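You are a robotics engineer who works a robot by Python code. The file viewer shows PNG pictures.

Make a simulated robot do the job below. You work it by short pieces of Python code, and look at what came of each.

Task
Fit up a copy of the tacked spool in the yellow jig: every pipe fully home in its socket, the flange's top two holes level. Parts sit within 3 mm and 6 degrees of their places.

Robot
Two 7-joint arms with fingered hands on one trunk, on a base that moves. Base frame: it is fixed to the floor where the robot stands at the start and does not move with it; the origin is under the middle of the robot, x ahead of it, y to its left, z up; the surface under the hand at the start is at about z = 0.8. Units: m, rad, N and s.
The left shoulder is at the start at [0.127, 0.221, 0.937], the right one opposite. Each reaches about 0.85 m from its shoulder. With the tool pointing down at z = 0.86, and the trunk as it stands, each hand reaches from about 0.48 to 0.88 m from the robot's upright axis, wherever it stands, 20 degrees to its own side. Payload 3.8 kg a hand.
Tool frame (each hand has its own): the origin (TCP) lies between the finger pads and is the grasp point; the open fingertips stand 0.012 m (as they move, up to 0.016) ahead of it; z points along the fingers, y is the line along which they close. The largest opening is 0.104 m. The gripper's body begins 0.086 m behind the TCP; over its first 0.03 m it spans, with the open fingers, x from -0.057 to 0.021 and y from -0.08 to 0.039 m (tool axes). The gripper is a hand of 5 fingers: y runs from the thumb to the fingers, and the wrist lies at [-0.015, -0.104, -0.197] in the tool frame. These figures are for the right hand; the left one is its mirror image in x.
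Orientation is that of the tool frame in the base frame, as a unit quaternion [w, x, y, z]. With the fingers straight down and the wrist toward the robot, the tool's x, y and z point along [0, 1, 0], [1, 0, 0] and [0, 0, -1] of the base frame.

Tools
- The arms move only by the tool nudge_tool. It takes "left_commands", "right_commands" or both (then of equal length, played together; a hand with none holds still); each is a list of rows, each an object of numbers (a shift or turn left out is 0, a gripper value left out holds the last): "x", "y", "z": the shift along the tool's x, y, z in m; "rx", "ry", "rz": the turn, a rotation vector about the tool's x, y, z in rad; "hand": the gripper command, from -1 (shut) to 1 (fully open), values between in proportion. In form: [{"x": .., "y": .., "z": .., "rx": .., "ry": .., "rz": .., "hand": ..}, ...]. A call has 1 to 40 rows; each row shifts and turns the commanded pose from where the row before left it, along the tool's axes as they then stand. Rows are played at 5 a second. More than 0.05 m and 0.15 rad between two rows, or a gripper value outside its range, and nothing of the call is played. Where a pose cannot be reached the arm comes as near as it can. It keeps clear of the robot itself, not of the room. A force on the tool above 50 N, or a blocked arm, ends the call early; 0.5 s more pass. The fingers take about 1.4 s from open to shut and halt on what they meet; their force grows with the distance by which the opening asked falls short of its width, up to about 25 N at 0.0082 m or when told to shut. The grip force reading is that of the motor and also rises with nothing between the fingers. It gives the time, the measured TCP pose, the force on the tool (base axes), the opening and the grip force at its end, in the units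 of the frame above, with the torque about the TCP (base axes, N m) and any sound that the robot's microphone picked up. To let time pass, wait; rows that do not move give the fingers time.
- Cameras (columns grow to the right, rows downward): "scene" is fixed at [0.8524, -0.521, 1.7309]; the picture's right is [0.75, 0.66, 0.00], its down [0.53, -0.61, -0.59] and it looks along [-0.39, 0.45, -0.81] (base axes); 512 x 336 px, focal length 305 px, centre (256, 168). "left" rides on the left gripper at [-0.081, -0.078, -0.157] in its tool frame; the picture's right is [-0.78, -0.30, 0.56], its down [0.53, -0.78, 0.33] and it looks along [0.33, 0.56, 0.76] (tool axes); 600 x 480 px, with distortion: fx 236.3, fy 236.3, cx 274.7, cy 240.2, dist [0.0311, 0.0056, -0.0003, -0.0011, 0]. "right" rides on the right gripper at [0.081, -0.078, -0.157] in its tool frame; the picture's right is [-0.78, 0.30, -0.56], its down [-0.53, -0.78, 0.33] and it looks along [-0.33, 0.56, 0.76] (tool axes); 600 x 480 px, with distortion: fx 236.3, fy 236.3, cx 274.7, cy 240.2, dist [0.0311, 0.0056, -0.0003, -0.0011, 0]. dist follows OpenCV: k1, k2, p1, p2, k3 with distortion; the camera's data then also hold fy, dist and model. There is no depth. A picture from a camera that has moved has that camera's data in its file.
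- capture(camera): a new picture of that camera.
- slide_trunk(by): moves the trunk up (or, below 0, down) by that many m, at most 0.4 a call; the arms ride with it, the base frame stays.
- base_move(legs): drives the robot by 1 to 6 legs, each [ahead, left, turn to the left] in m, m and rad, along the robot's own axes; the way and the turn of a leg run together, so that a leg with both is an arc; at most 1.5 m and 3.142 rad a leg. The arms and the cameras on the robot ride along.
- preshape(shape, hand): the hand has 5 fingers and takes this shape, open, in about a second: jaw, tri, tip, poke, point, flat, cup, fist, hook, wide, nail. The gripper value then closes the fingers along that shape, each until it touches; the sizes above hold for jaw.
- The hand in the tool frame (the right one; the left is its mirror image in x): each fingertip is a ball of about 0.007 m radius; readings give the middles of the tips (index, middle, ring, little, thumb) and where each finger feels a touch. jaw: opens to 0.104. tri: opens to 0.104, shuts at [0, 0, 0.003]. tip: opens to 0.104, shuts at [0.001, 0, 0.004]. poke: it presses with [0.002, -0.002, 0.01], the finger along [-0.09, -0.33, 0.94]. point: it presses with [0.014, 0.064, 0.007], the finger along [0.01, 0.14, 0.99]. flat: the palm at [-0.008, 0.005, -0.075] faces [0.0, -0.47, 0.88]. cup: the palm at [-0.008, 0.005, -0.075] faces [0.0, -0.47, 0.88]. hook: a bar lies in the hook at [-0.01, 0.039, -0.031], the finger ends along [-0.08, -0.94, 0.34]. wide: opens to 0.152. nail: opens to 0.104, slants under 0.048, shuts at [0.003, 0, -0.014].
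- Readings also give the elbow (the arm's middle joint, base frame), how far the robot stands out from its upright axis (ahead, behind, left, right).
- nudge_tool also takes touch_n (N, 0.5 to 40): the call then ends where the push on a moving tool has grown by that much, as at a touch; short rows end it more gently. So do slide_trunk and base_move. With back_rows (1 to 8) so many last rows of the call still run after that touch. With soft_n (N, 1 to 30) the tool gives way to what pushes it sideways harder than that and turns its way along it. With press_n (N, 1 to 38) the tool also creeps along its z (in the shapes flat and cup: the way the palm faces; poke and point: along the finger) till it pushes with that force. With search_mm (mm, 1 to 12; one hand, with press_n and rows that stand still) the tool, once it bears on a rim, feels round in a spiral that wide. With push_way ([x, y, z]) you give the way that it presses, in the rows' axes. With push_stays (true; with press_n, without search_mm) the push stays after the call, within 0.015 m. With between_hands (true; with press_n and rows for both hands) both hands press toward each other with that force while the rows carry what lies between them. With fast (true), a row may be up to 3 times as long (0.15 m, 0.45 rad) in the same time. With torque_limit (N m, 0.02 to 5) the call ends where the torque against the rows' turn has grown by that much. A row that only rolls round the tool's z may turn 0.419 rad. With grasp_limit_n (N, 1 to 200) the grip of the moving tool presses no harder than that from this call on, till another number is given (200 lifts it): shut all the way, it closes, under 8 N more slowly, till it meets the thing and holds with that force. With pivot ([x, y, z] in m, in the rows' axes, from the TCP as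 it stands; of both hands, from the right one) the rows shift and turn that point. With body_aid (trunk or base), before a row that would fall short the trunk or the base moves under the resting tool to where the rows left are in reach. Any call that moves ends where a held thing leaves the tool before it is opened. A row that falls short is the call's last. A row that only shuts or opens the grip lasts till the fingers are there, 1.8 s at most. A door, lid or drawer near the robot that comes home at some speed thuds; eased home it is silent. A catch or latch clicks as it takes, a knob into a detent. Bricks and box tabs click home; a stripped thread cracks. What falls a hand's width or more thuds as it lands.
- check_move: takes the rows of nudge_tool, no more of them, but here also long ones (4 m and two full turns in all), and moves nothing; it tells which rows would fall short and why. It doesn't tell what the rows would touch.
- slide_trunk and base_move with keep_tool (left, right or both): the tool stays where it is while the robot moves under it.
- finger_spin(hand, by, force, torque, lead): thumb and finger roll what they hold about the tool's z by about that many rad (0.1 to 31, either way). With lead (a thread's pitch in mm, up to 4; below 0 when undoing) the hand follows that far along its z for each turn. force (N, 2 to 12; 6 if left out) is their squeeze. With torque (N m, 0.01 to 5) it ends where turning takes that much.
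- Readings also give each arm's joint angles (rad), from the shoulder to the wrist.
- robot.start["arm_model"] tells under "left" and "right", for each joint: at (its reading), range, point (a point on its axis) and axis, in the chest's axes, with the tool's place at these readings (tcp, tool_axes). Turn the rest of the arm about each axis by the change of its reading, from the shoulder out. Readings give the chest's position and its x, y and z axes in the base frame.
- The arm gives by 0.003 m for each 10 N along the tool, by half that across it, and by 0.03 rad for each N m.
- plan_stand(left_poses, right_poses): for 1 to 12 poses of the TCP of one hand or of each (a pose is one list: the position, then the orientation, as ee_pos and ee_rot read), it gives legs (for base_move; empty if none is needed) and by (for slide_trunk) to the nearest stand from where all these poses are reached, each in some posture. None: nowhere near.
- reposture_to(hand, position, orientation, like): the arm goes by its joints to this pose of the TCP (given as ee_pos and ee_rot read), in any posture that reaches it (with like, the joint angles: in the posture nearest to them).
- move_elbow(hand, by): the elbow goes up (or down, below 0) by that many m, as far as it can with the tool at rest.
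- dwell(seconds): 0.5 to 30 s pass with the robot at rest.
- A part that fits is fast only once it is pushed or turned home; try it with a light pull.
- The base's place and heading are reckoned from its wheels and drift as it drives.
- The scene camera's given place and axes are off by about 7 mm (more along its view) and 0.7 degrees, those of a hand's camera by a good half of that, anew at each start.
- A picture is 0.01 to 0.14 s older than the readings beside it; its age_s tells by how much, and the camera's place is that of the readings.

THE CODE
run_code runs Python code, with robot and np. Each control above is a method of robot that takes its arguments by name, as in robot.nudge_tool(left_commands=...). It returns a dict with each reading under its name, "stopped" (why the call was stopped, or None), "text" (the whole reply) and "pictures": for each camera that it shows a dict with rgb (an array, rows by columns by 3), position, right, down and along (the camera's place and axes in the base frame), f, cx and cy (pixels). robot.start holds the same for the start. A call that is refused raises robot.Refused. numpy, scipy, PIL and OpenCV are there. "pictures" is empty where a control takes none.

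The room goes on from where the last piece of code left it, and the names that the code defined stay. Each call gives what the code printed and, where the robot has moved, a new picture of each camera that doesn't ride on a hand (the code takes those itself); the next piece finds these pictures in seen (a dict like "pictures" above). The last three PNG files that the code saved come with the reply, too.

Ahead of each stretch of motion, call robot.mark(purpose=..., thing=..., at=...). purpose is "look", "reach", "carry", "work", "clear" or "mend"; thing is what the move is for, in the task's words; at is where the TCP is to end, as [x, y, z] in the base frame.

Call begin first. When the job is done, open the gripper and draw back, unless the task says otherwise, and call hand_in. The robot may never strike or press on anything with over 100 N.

Request:
begin()

```text
The code runs in /workdir/runs/start0.
t: 0.0
left_ee_pos: [0.5117, 0.0935, 1.1661]
left_ee_rot: [0.0, 0.707, 0.707, -0.001]
left_ft_force: [-0.5, 0.3, 0.8]
left_moment: [0.02, 0.01, 0.03]
left_opening: 0.1038
left_gripper_force: 0.0
left_shape: jaw
left_fingertips: [[-0.0057, 0.0585, 0.0032], [0.0113, 0.0593, 0.0043], [0.0277, 0.0608, -0.0001], [0.0426, 0.0566, -0.0191], [-0.001, -0.059, 0.0021]]
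left_joint angles: [2.723, 0.45, -1.171, 1.346, 1.543, -2.011, 0.904]
left_elbow: [0.3261, 0.3226, 1.1242]
right_ee_pos: [0.3918, -0.3385, 1.1146]
right_ee_rot: [0.001, 0.707, 0.707, 0.0]
right_ft_force: [0.2, 0.7, 0.1]
right_moment: [0.01, 0.0, 0.0]
right_opening: 0.1038
right_gripper_force: 0.0
right_shape: jaw
right_fingertips: [[0.0065, 0.0582, 0.0034], [-0.0108, 0.0596, 0.0039], [-0.0279, 0.0592, -0.0002], [-0.0437, 0.0569, -0.0192], [-0.0006, -0.0592, 0.0021]]
right_joint angles: [0.953, 2.119, 0.403, 1.819, 2.161, -1.66, 0.422]
right_elbow: [0.0669, -0.4637, 1.0908]
trunk travel left (down, up): [-0.05, 0.406]
robot x, y, heading: [-0.0004, 0.001, -0.002]
stands out: [0.588, 0.316, 0.402, 0.542]
chest position: [0.0908, 0.0012, 0.9524]
chest axes: [[0.9097, 0.0, -0.4153], [0.0, 1.0, 0.0001], [0.4153, -0.0001, 0.9097]]
at 0 s; pictures: scene
```

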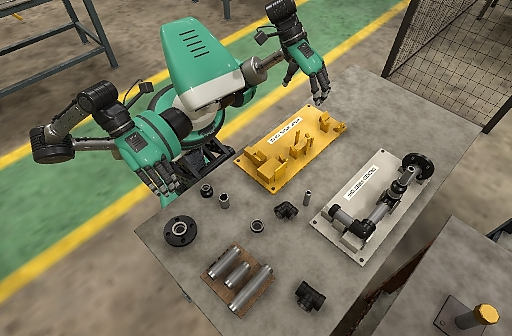

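```python
import numpy as np, cv2, json
from PIL import Image
print(robot.start.keys())
for k,v in robot.start.items():
    if k not in('pictures','text'): print(k, v)
P={}
for c in ['scene','left','right']:
    r=robot.capture(camera=c)
    p=r['pictures'][c]; P[c]=p
    print(c,{k:v for k,v in p.items() if k!='rgb'})
im=Image.fromarray(P['scene']['rgb']); im.resize((1536,1008),Image.LANCZOS).save('s.png')
Image.fromarray(P['left']['rgb']).resize((1200,960),Image.LANCZOS).save('l.png')
Image.fromarray(P['right']['rgb']).resize((1200,960),Image.LANCZOS).save('r.png')
```

```text
dict_keys(['stopped', 'text', 't', 'left_ee_pos', 'left_ee_rot', 'left_ft_force', 'left_moment', 'left_opening', 'left_gripper_force', 'left_shape', 'left_fingertips', 'left_joint angles', 'left_elbow', 'right_ee_pos', 'right_ee_rot', 'right_ft_force', 'right_moment', 'right_opening', 'right_gripper_force', 'right_shape', 'right_fingertips', 'right_joint angles', 'right_elbow', 'trunk travel left (down, up)', 'robot x, y, heading', 'stands out', 'chest position', 'chest axes', 'pictures', 'arm_model'])
stopped None
t 0.0
left_ee_pos [0.5117, 0.0935, 1.1661]
left_ee_rot [0.0, 0.707, 0.707, -0.001]
left_ft_force [-0.5, 0.3, 0.8]
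left_moment [0.02, 0.01, 0.03]
left_opening 0.1038
left_gripper_force 0.0
left_shape jaw
left_fingertips [[-0.0057, 0.0585, 0.0032], [0.0113, 0.0593, 0.0043], [0.0277, 0.0608, -0.0001], [0.0426, 0.0566, -0.0191], [-0.001, -0.059, 0.0021]]
left_joint angles [2.723, 0.45, -1.171, 1.346, 1.543, -2.011, 0.904]
left_elbow [0.3261, 0.3226, 1.1242]
right_ee_pos [0.3918, -0.3385, 1.1146]
right_ee_rot [0.001, 0.707, 0.707, 0.0]
right_ft_force [0.2, 0.7, 0.1]
right_moment [0.01, 0.0, 0.0]
right_opening 0.1038
right_gripper_force 0.0
right_shape jaw
right_fingertips [[0.0065, 0.0582, 0.0034], [-0.0108, 0.0596, 0.0039], [-0.0279, 0.0592, -0.0002], [-0.0437, 0.0569, -0.0192], [-0.0006, -0.0592, 0.0021]]
right_joint angles [0.953, 2.119, 0.403, 1.819, 2.161, -1.66, 0.422]
right_elbow [0.0669, -0.4637, 1.0908]
trunk travel left (down, up) [-0.05, 0.406]
robot x, y, heading [-0.0004, 0.001, -0.002]
stands out [0.588, 0.316, 0.402, 0.542]
chest position [0.0908, 0.0012, 0.9524]
chest axes [[0.9097, 0.0, -0.4153], [0.0, 1.0, 0.0001], [0.4153, -0.0001, 0.9097]]
arm_model {'left': {'at': [2.72306, 0.44995, -1.17042, 1.34547, 1.54322, -2.0101, 0.90373], 'range': [[-1.15192, 2.96706], [-0.40143, 2.56563], [-2.56563, 2.56563], [0.03491, 2.51327], [-2.86234, 2.86234], [-2.00713, 2.00713], [-3.00197, 3.00197]], 'point': [[0.0396, 0.1521, 0.0001], [0.0396, 0.2212, 0.0001], [0.0716, 0.2593, 0.0722], [0.1407, 0.3236, 0.2559], [0.1413, 0.267, 0.3491], [0.1174, 0.1085, 0.5041], [0.1658, 0.1085, 0.4779]], 'axis': [[0.0, -1.0, 0.0001], [-0.9138, 0.0, 0.4061], [-0.3657, -0.435, -0.8229], [0.9104, -0.3511, -0.219], [0.107, 0.711, -0.695], [-0.3744, -0.6188, -0.6906], [-0.8791, 0.0, 0.4766]], 'slides': [False, False, False, False, False, False, False], 'tcp': [0.2943, 0.0935, 0.3681], 'tool_axes': [[0.0,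 1.0, 0.0], [0.9097, 0.0, 0.4153], [0.4153, 0.0, -0.9097]]}, 'right': {'at': [0.95243, 2.11796, 0.40387, 1.81846, 2.16159, -1.65894, 0.42237], 'range': [[-1.15192, 2.96706], [-0.40143, 2.56563], [-2.56563, 2.56563], [0.03491, 2.51327], [-2.86234, 2.86234], [-2.00713, 2.00713], [-3.00197, 3.00197]], 'point': [[0.0396, -0.152, 0.0002], [0.0396, -0.221, 0.0002], [0.0024, -0.2959, 0.0266], [-0.0766, -0.4644, 0.1161], [-0.0496, -0.4446, 0.2199], [0.0297, -0.3537, 0.4075], [0.0781, -0.3537, 0.3813]], 'axis': [[0.0, -1.0, 0.0001], [-0.5794, 0.0, -0.8151], [-0.4241, -0.854, 0.3015], [-0.8677, 0.4785, 0.1347], [0.3554, 0.4076, 0.8412], [0.1946, -0.9124, 0.36], [0.8794, -0.0003, -0.4761]], 'slides': [False, False, False, False, False, False, False], 'tcp': [0.2067, -0.3387, 0.2715], 'tool_axes': [[0.0006, 1.0, 0.0005], [0.9095, -0.0008, 0.4157], [0.4157, 0.0002, -0.9095]]}}
scene {'position': array([ 0.8524, -0.521 ,  1.7309]), 'right': array([0.7539, 0.657 , 0.    ]), 'down': array([ 0.5292, -0.6073, -0.5925]), 'along': array([-0.3893,  0.4467, -0.8056]), 'f': 305.1, 'cx': 256.0, 'cy': 168.0, 'age_s': 0.045}
left {'position': array([0.4328, 0.0118, 1.3218]), 'right': array([-0.2961, -0.7773, -0.5552]), 'down': array([-0.7772,  0.5339, -0.3331]), 'along': array([ 0.5553,  0.3328, -0.7622]), 'f': 236.3, 'cx': 274.7, 'cy': 240.2, 'fy': 236.3, 'dist': array([ 0.0311,  0.0056, -0.0003, -0.0011,  0.    ]), 'model': 'radial', 'age_s': 0.02}
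right {'position': array([ 0.3131, -0.2574,  1.2703]), 'right': array([ 0.2966, -0.7762,  0.5564]), 'down': array([-0.7761, -0.5354, -0.3333]), 'along': array([ 0.5566, -0.333 , -0.7611]), 'f': 236.3, 'cx': 274.7, 'cy': 240.2, 'fy': 236.3, 'dist': array([ 0.0311,  0.0056, -0.0003, -0.0011,  0.    ]), 'model': 'radial', 'age_s': 0.022}
at 0 s; pictures: s.png, l.png, r.png
```

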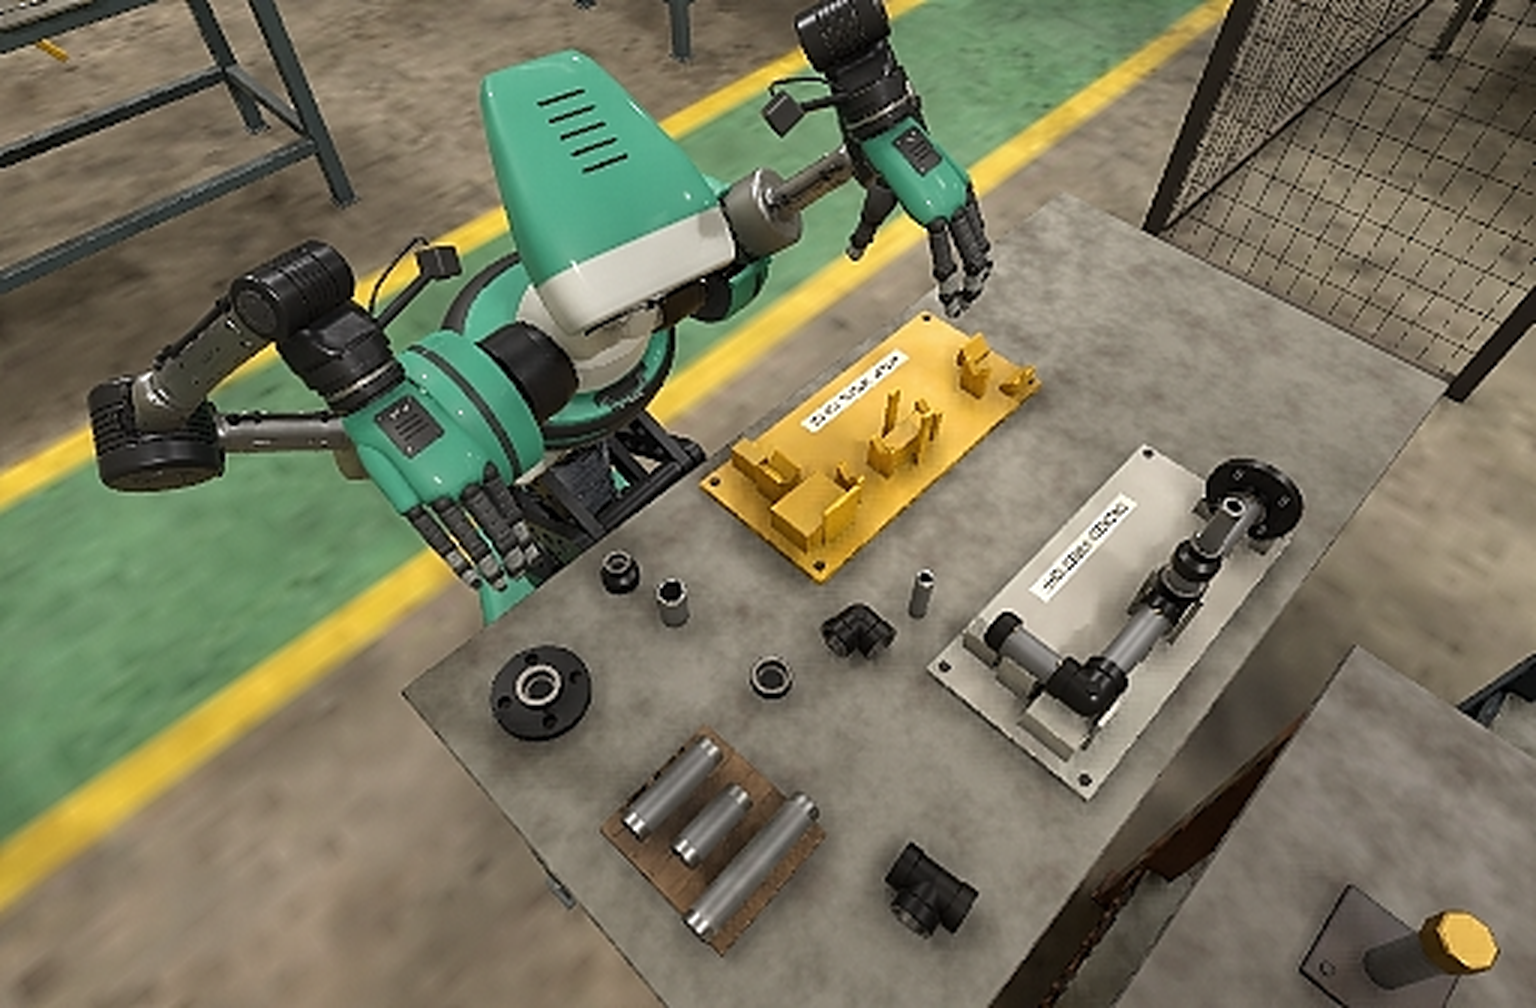

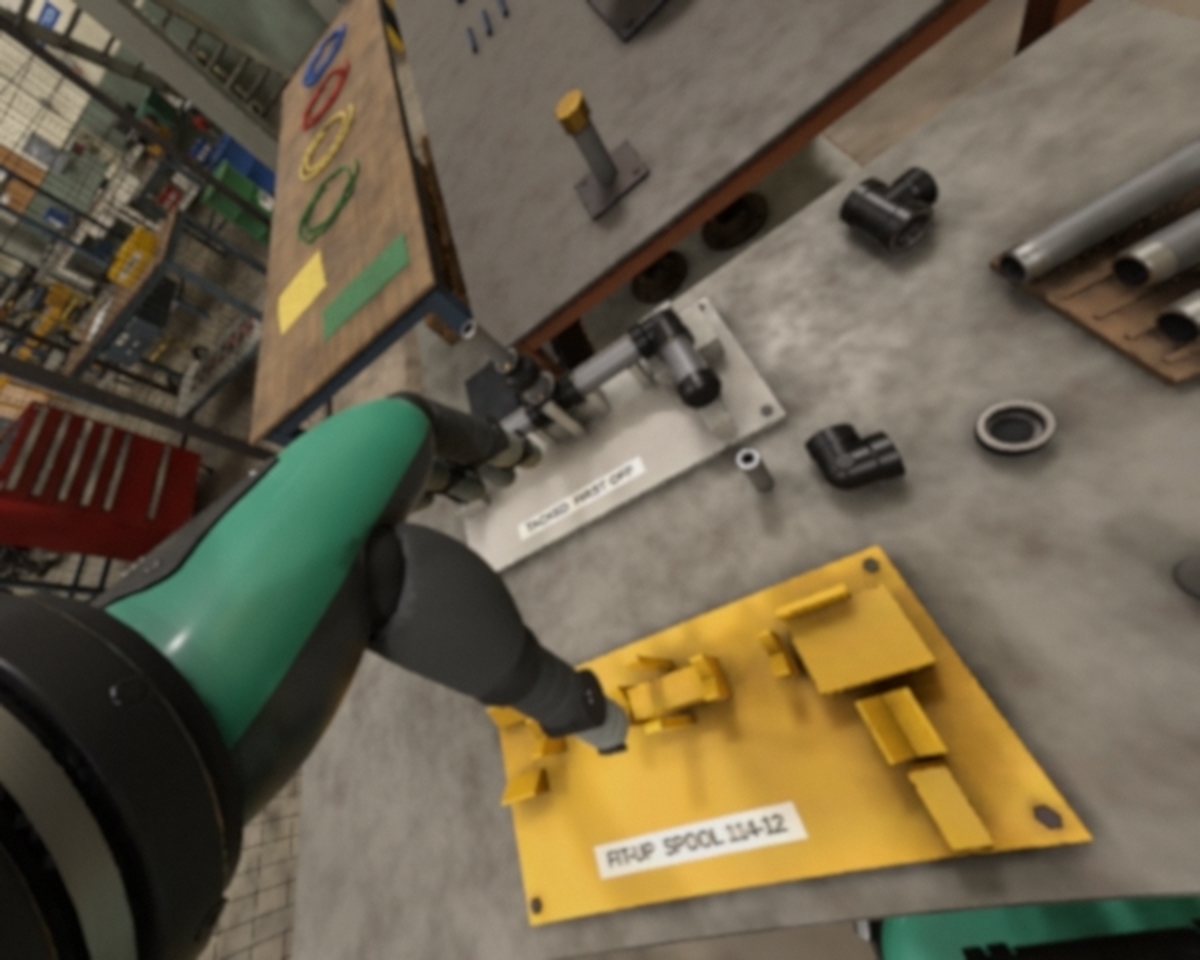

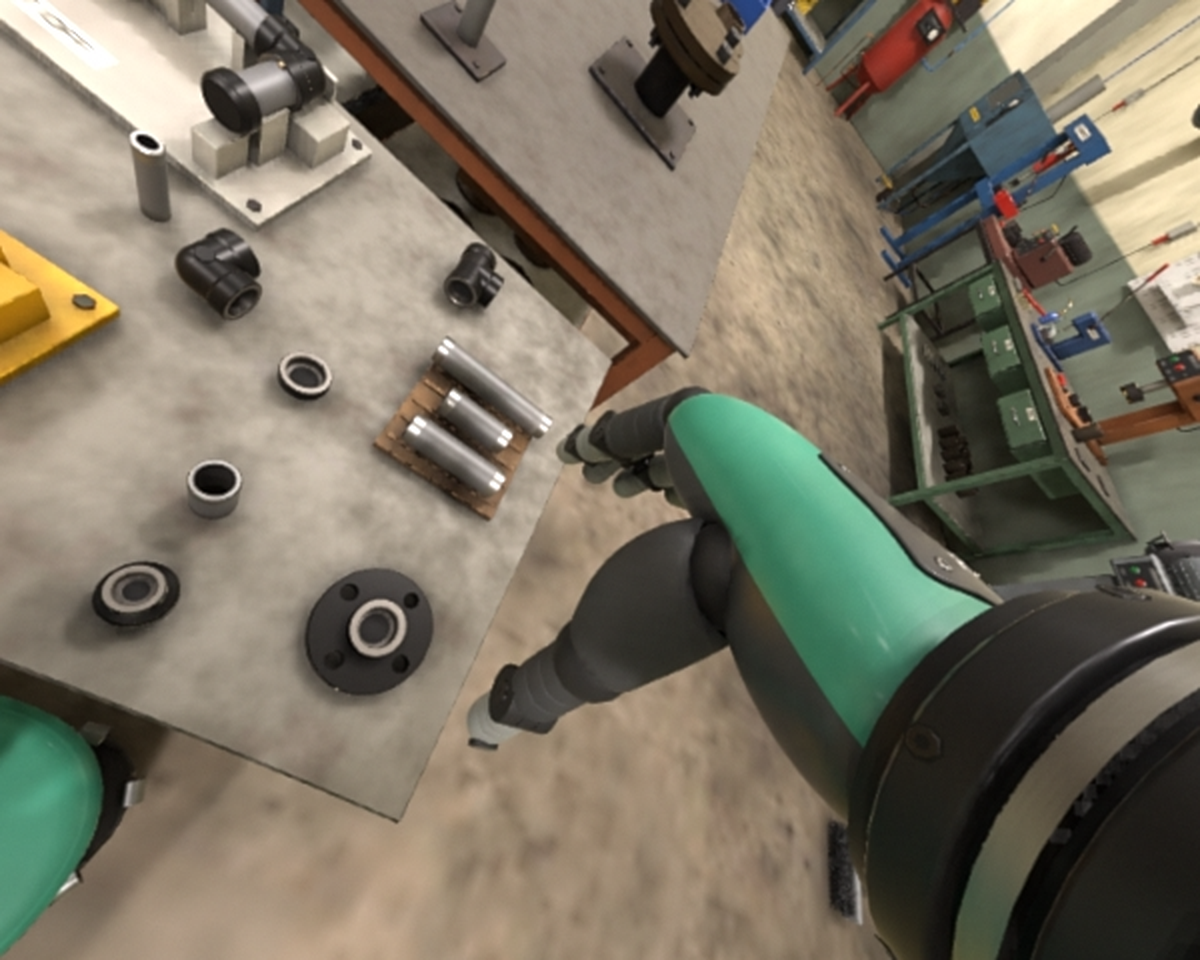

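```python
def grab(c,n=6):
    a=[]
    for i in range(n):
        p=robot.capture(camera=c)['pictures'][c]; a.append(p['rgb'].astype(np.float32))
    p=dict(p); p['rgb']=np.clip(np.mean(a,0),0,255).astype(np.uint8); p['cam']=c
    return p
def crop(p,x0,y0,x1,y1,s,name,gamma=1.0,grid=True):
    a=p['rgb'] if isinstance(p,dict) else p
    a=a[y0:y1,x0:x1]
    a=(255*(a/255.)**gamma).astype(np.uint8)
    b=cv2.resize(a,None,fx=s,fy=s,interpolation=cv2.INTER_CUBIC)
    b=np.ascontiguousarray(b)
    if grid:
        st=10 if (x1-x0)<=130 else 20
        for x in range((x0//st+1)*st,x1,st):
            X=int((x-x0+0.5)*s); cv2.line(b,(X,0),(X,8),(255,0,0),1); cv2.putText(b,str(x),(X-12,20),0,0.4,(255,0,0),1)
        for y in range((y0//st+1)*st,y1,st):
            Y=int((y-y0+0.5)*s); cv2.line(b,(0,Y),(8,Y),(255,0,0),1); cv2.putText(b,str(y),(10,Y+4),0,0.4,(255,0,0),1)
    if name: Image.fromarray(b).save(name)
    return b
S0=grab('scene',10); L0=grab('left',10); R0=grab('right',10)
crop(S0,300,140,445,275,8,'a.png',0.7)
crop(S0,225,95,355,200,9,'b.png',1.0)
crop(S0,150,175,335,325,7,'c.png',0.7)
```

```text
at 0 s; pictures: a.png, b.png, c.png
```

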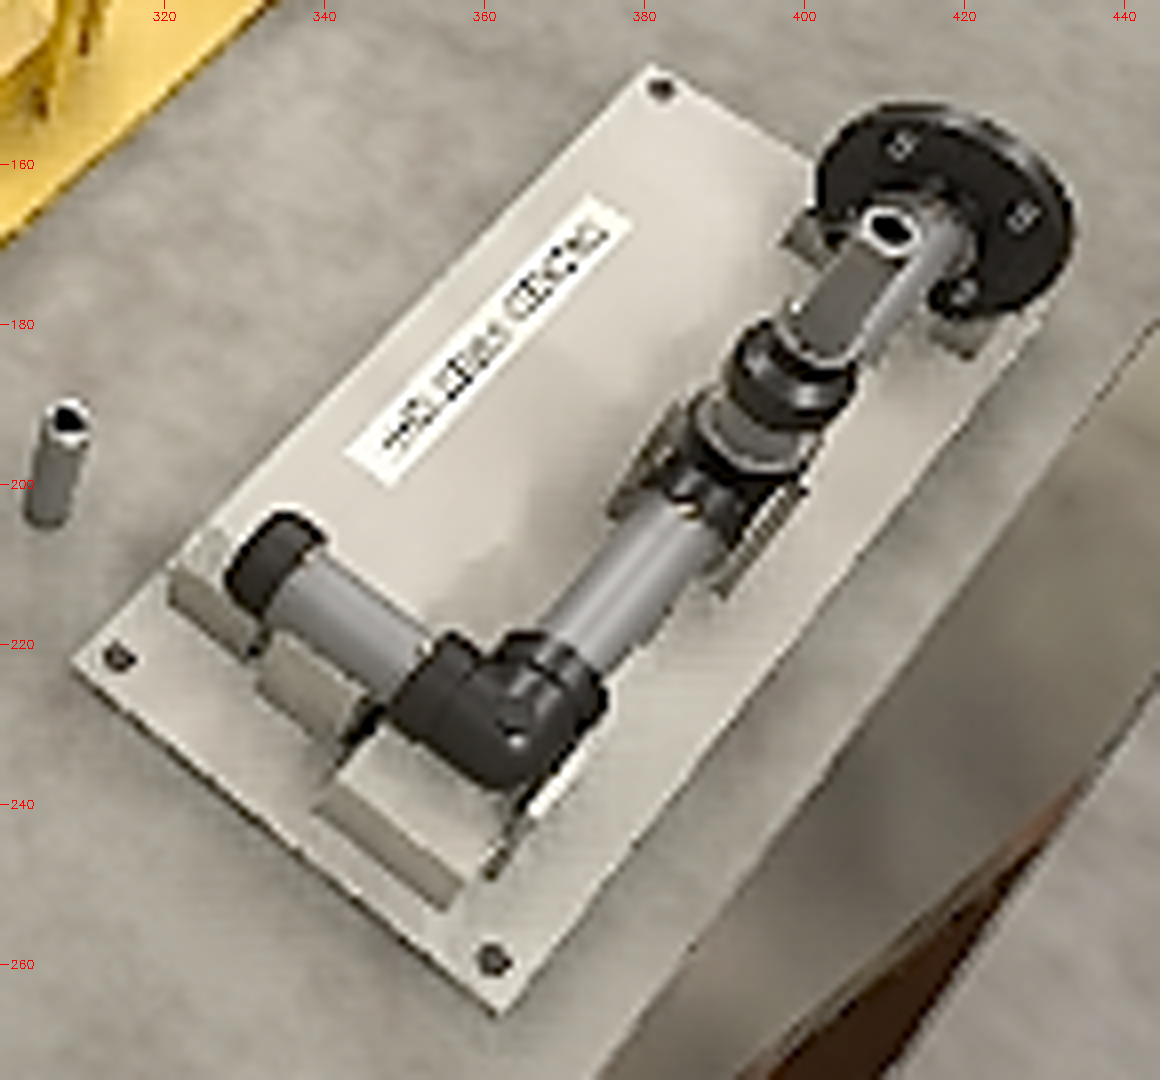

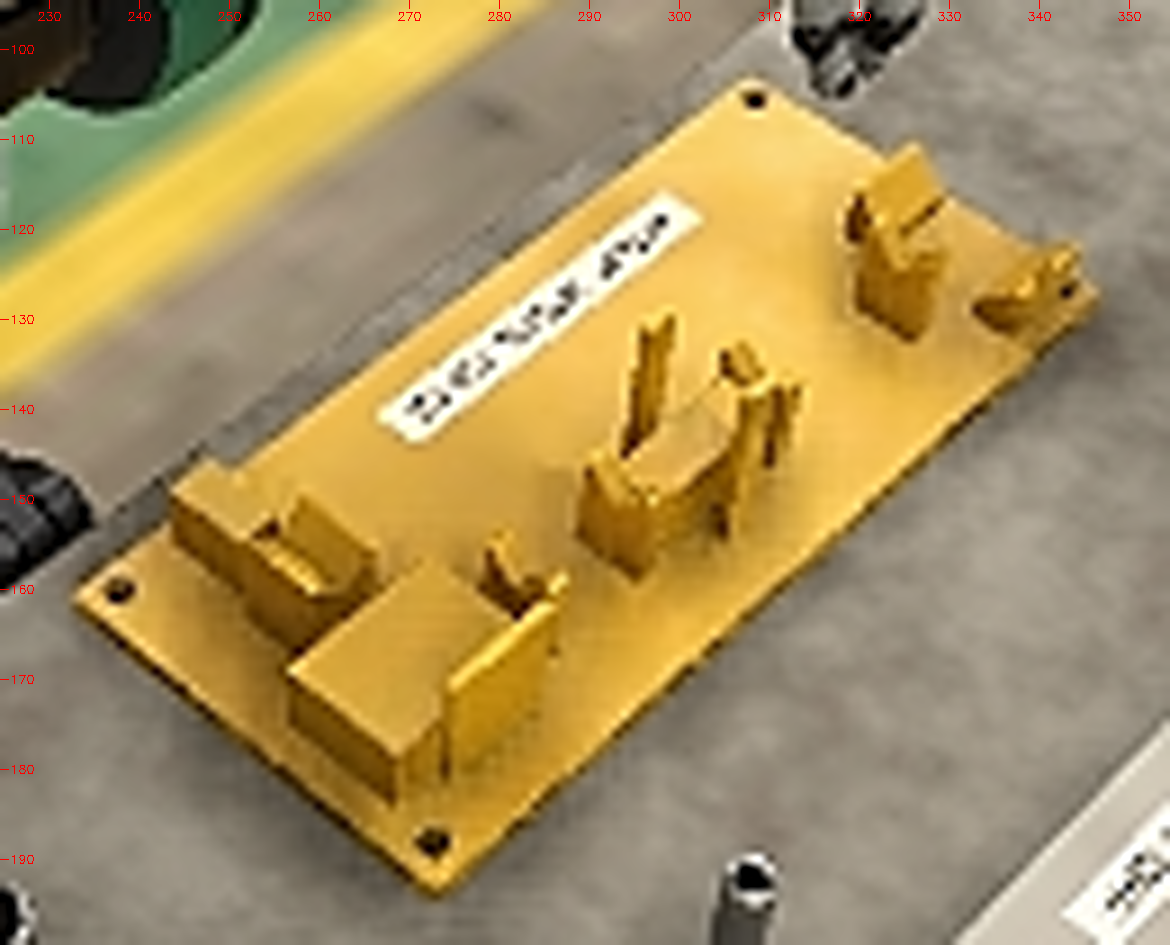

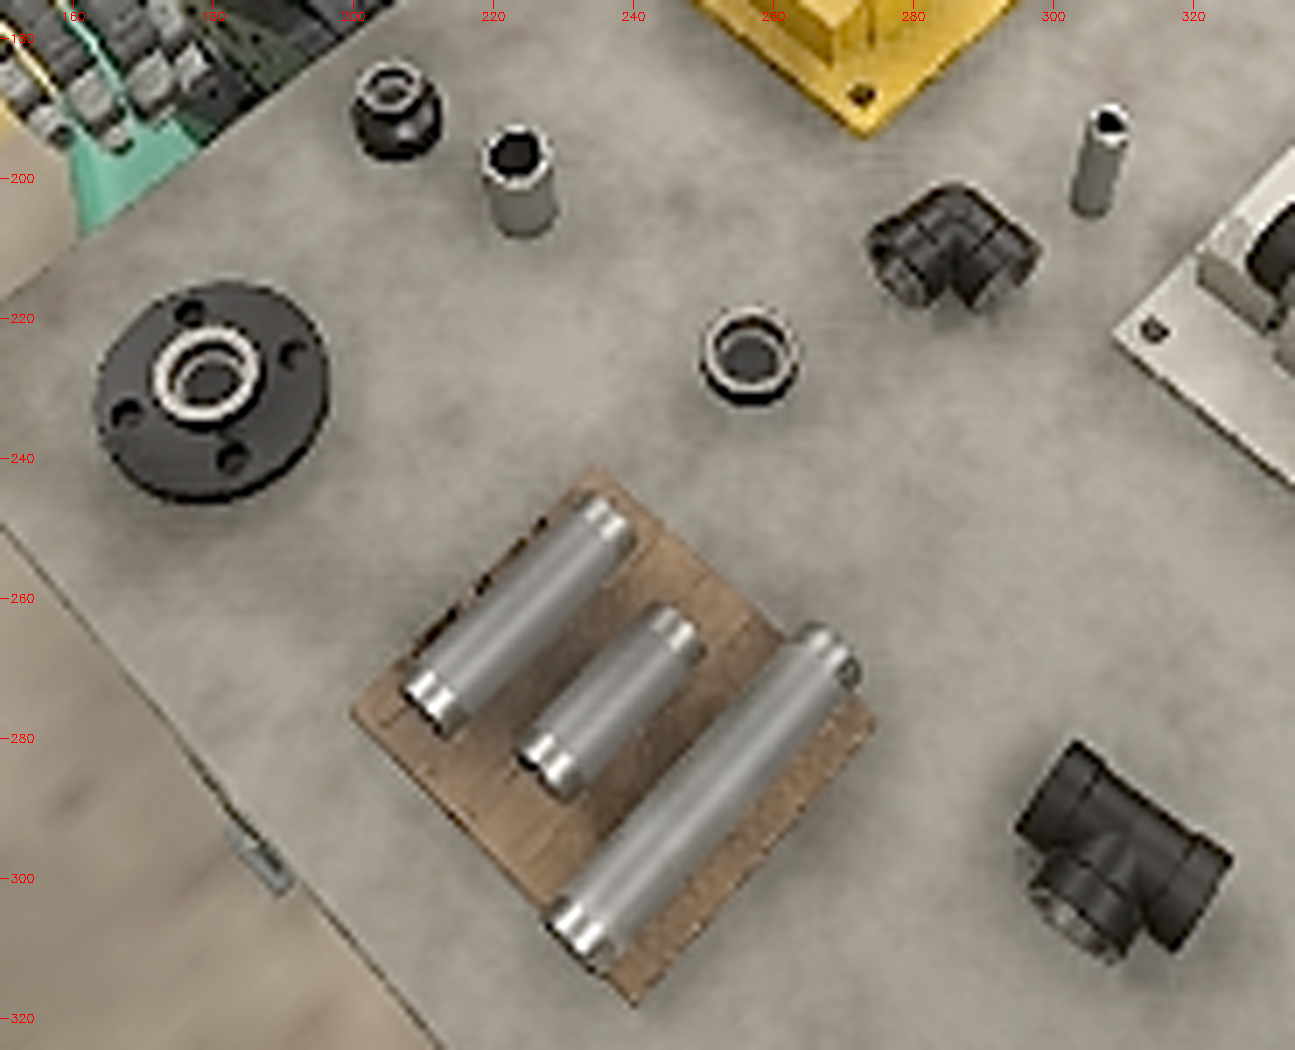

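```python
crop(L0,215,135,400,295,7,'a.png',0.7)
crop(L0,235,265,555,470,4,'b.png',1.0)
crop(R0,0,0,200,170,6,'c.png',0.7)
```

```text
at 0 s; pictures: a.png, b.png, c.png
```

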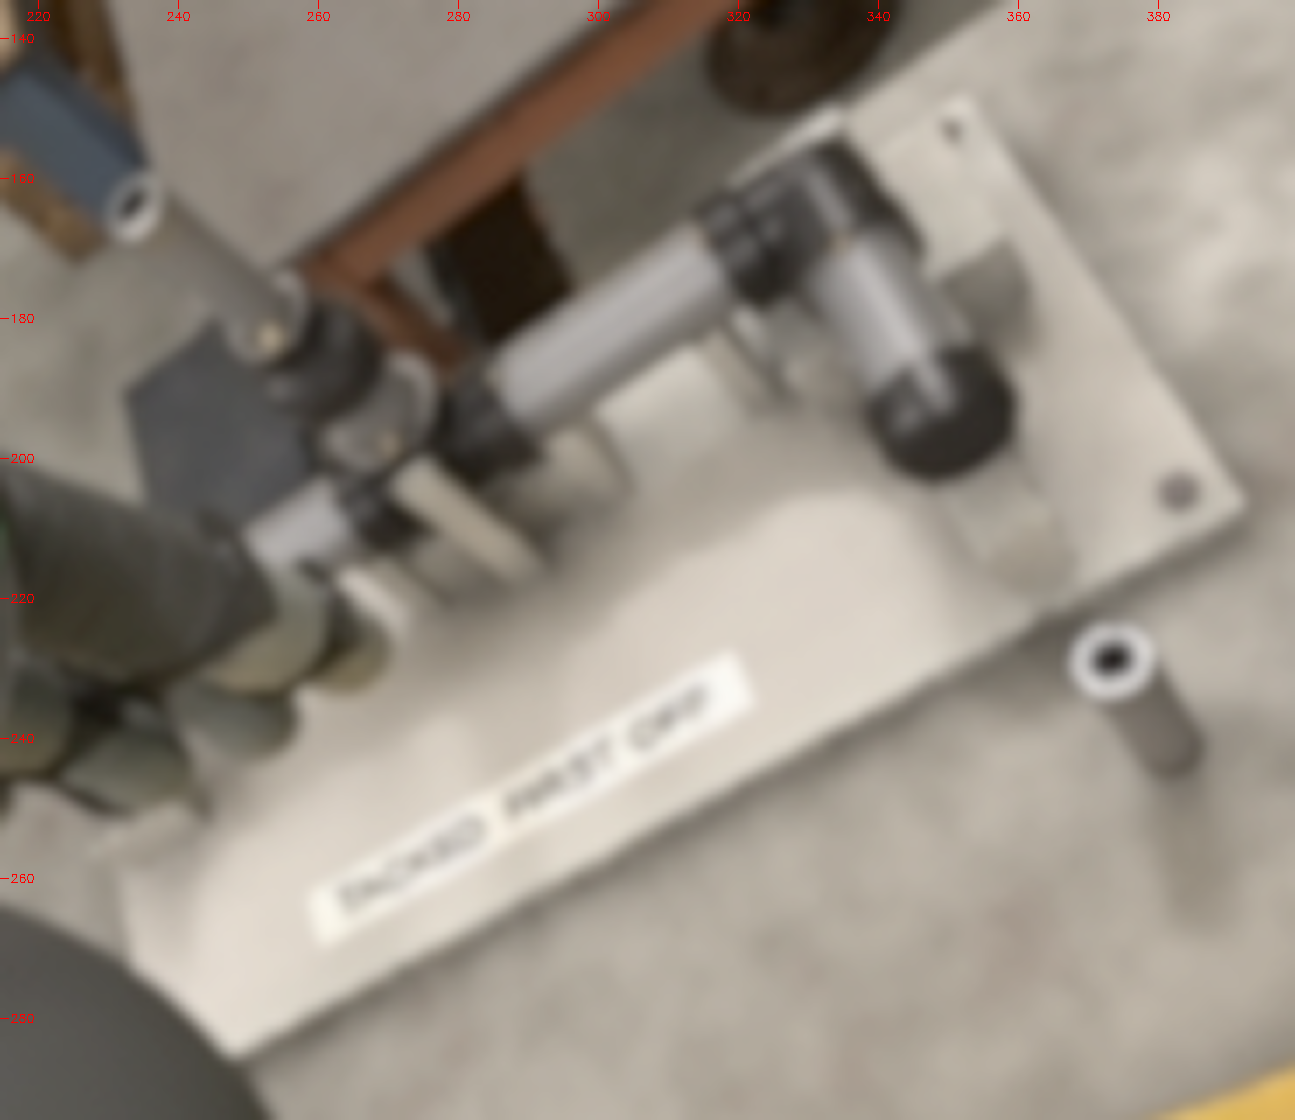

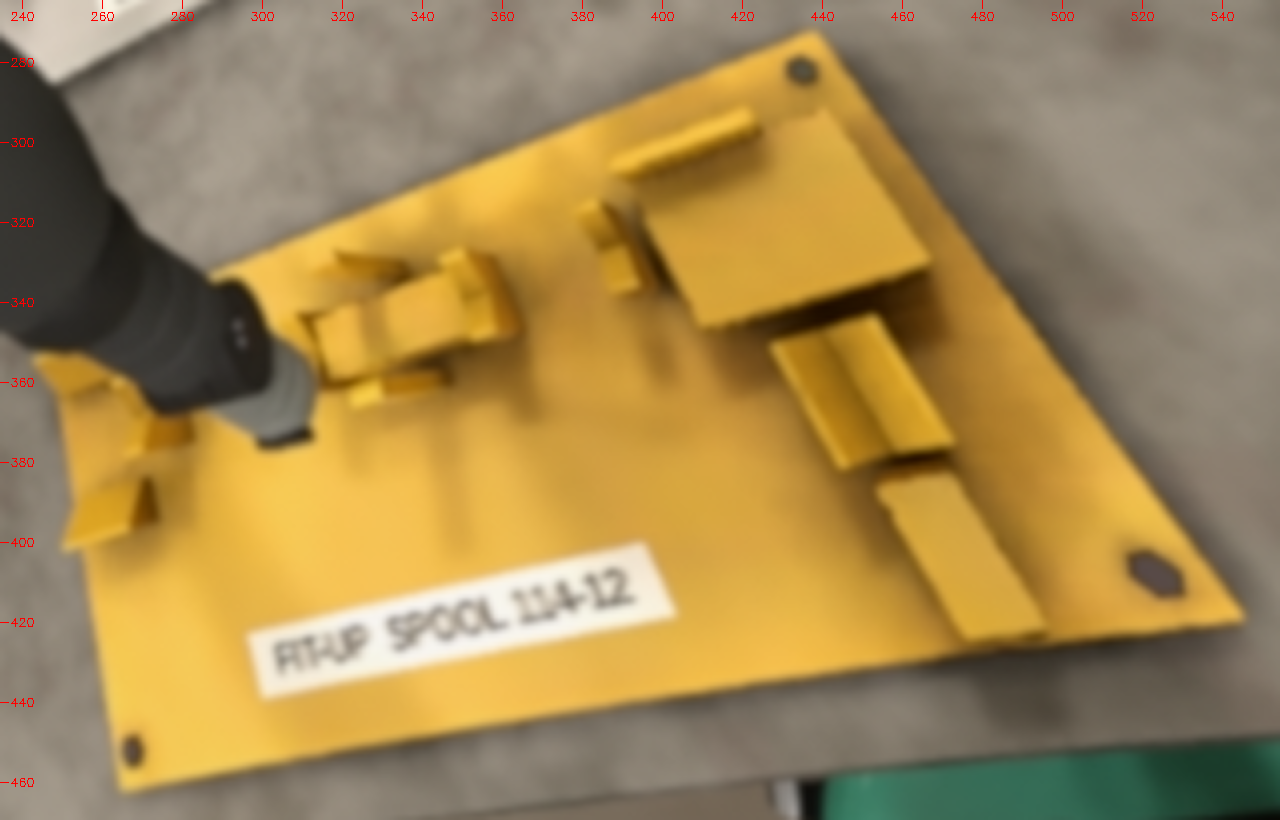

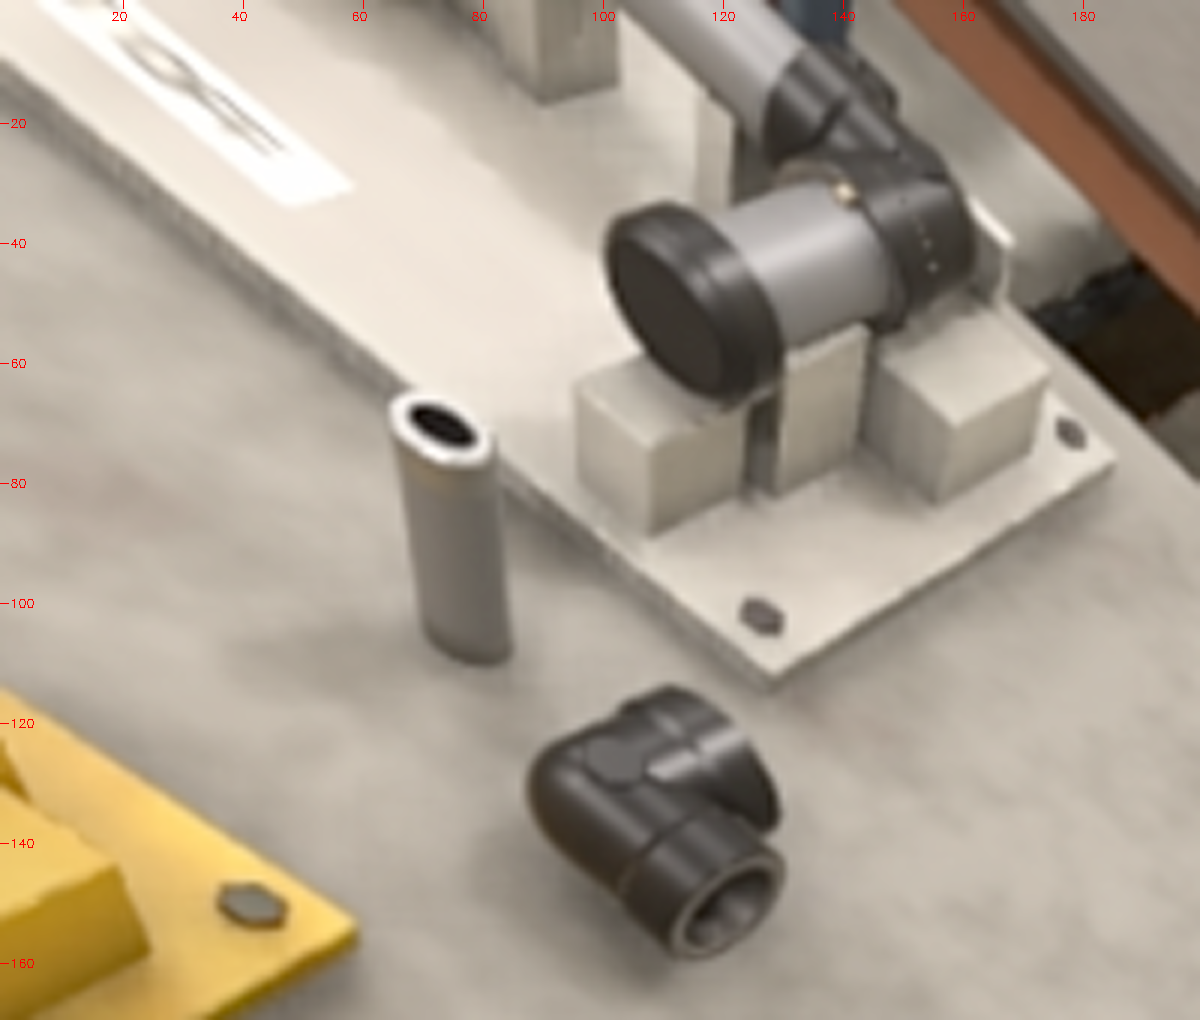

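```python
from scipy.spatial.transform import Rotation as Rot
from scipy.optimize import least_squares
CAL={'scene':np.zeros(6),'left':np.zeros(6),'right':np.zeros(6)}
def campose(p,cal=None):
    cal=CAL if cal is None else cal
    c=cal[p['cam']]
    R=np.array([p['right'],p['down'],p['along']]).T
    U,_,Vt=np.linalg.svd(R); R=U@Vt
    return np.array(p['position'])+R@c[:3], R@Rot.from_rotvec(c[3:6]).as_matrix()
def Kd(p):
    return np.array([[p['f'],0,p['cx']],[0,p.get('fy',p['f']),p['cy']],[0,0,1.]]), np.array(p.get('dist',np.zeros(5)),float)
def proj(p,X,cal=None):
    X=np.asarray(X,float); sh=X.shape[:-1]; X=X.reshape(-1,3)
    o,R=campose(p,cal); K,d=Kd(p)
    Y=(X-o)@R; x=Y[:,0]/Y[:,2]; y=Y[:,1]/Y[:,2]; r2=x*x+y*y
    k=1+d[0]*r2+d[1]*r2**2+d[4]*r2**3
    xd=x*k+2*d[2]*x*y+d[3]*(r2+2*x*x); yd=y*k+d[2]*(r2+2*y*y)+2*d[3]*x*y
    return np.stack([K[0,0]*xd+K[0,2],K[1,1]*yd+K[1,2]],-1).reshape(sh+(2,))
def ray(p,uv,cal=None):
    o,R=campose(p,cal); K,d=Kd(p)
    n=cv2.undistortPointsIter(np.array(uv,float).reshape(-1,1,2),K,d,None,None,(3,50,1e-9)).reshape(-1,2)
    v=np.c_[n,np.ones(len(n))]@R.T; v/=np.linalg.norm(v,axis=1)[:,None]
    return o,(v[0] if np.ndim(uv)==1 else v)
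def onz(p,uv,z):
    o,v=ray(p,uv); return o+v*((z-o[2])/v[...,2])[...,None]
def onplane(p,uv,p0,n):
    o,v=ray(p,uv); n=np.array(n,float); return o+v*(((np.array(p0)-o)@n)/(v@n))[...,None]
def tri(obs):
    A=np.zeros((3,3)); b=np.zeros(3)
    for p,uv in obs:
        o,v=ray(p,uv); M=np.eye(3)-np.outer(v,v); A+=M; b+=M@o
    X=np.linalg.solve(A,b)
    X=least_squares(lambda X:np.concatenate([proj(p,X)-uv for p,uv in obs]),X).x
    return X,[np.round(proj(p,X)-uv,1).tolist() for p,uv in obs]
np.set_printoptions(precision=4,suppress=True,linewidth=160)
def cp(X,Y,x0,y0,s): return (X/s+x0-0.5,Y/s+y0-0.5)
OBS={
'Y1':[(S0,(237.8,160.1)),(L0,(523.75,407.75))],
'Y2':[(S0,(272.6,188.2)),(L0,(434.75,282)),(R0,(41.5,150.2))],
'Y3':[(S0,(308.4,105.5)),(L0,(267.75,452))],
'G1':[(S0,(314.4,221.6)),(L0,(382.8,204.9)),(R0,(126.5,102.2))],
'G2':[(S0,(361.1,259.5)),(L0,(350.5,152.9)),(R0,(178,71.7))],
'thin':[(S0,cp(1109,123,150,175,7)),(L0,cp(1112,659,215,135,7)),(R0,cp(443,425,0,0,6))],
'Gthin':[(S0,cp(891,230,300,140,8)),(L0,cp(133,204,215,135,7))],
}
for k,o in OBS.items(): print(k,*tri(o))
crop(R0,30,215,230,360,6,'a.png',0.7)
crop(R0,125,110,295,270,7,'b.png',0.7)
crop(L0,395,70,600,255,6,'c.png',0.7)
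```

```text
Y1 [ 0.3437 -0.0175  0.8048] [[4.5, 1.0], [0.8, 0.4]]
Y2 [ 0.5253 -0.0295  0.8243] [[5.0, -1.6], [1.4, -0.5], [-0.3, 1.0]]
Y3 [0.3789 0.3838 0.8464] [[3.3, -2.2], [1.8, 0.2]]
G1 [ 0.7066 -0.0425  0.8277] [[4.1, -2.4], [1.5, -0.7], [-0.3, 1.4]]
G2 [ 0.8812 -0.0567  0.8307] [[3.1, -3.2], [0.7, -0.5], [0.5, 2.1]]
thin [0.6411 0.0013 0.8872] [[4.4, -2.4], [1.8, -0.6], [-0.5, 0.9]]
Gthin [0.848  0.1517 1.0475] [[2.1, -2.4], [2.4, 0.1]]
at 0 s; pictures: a.png, b.png, c.png
```

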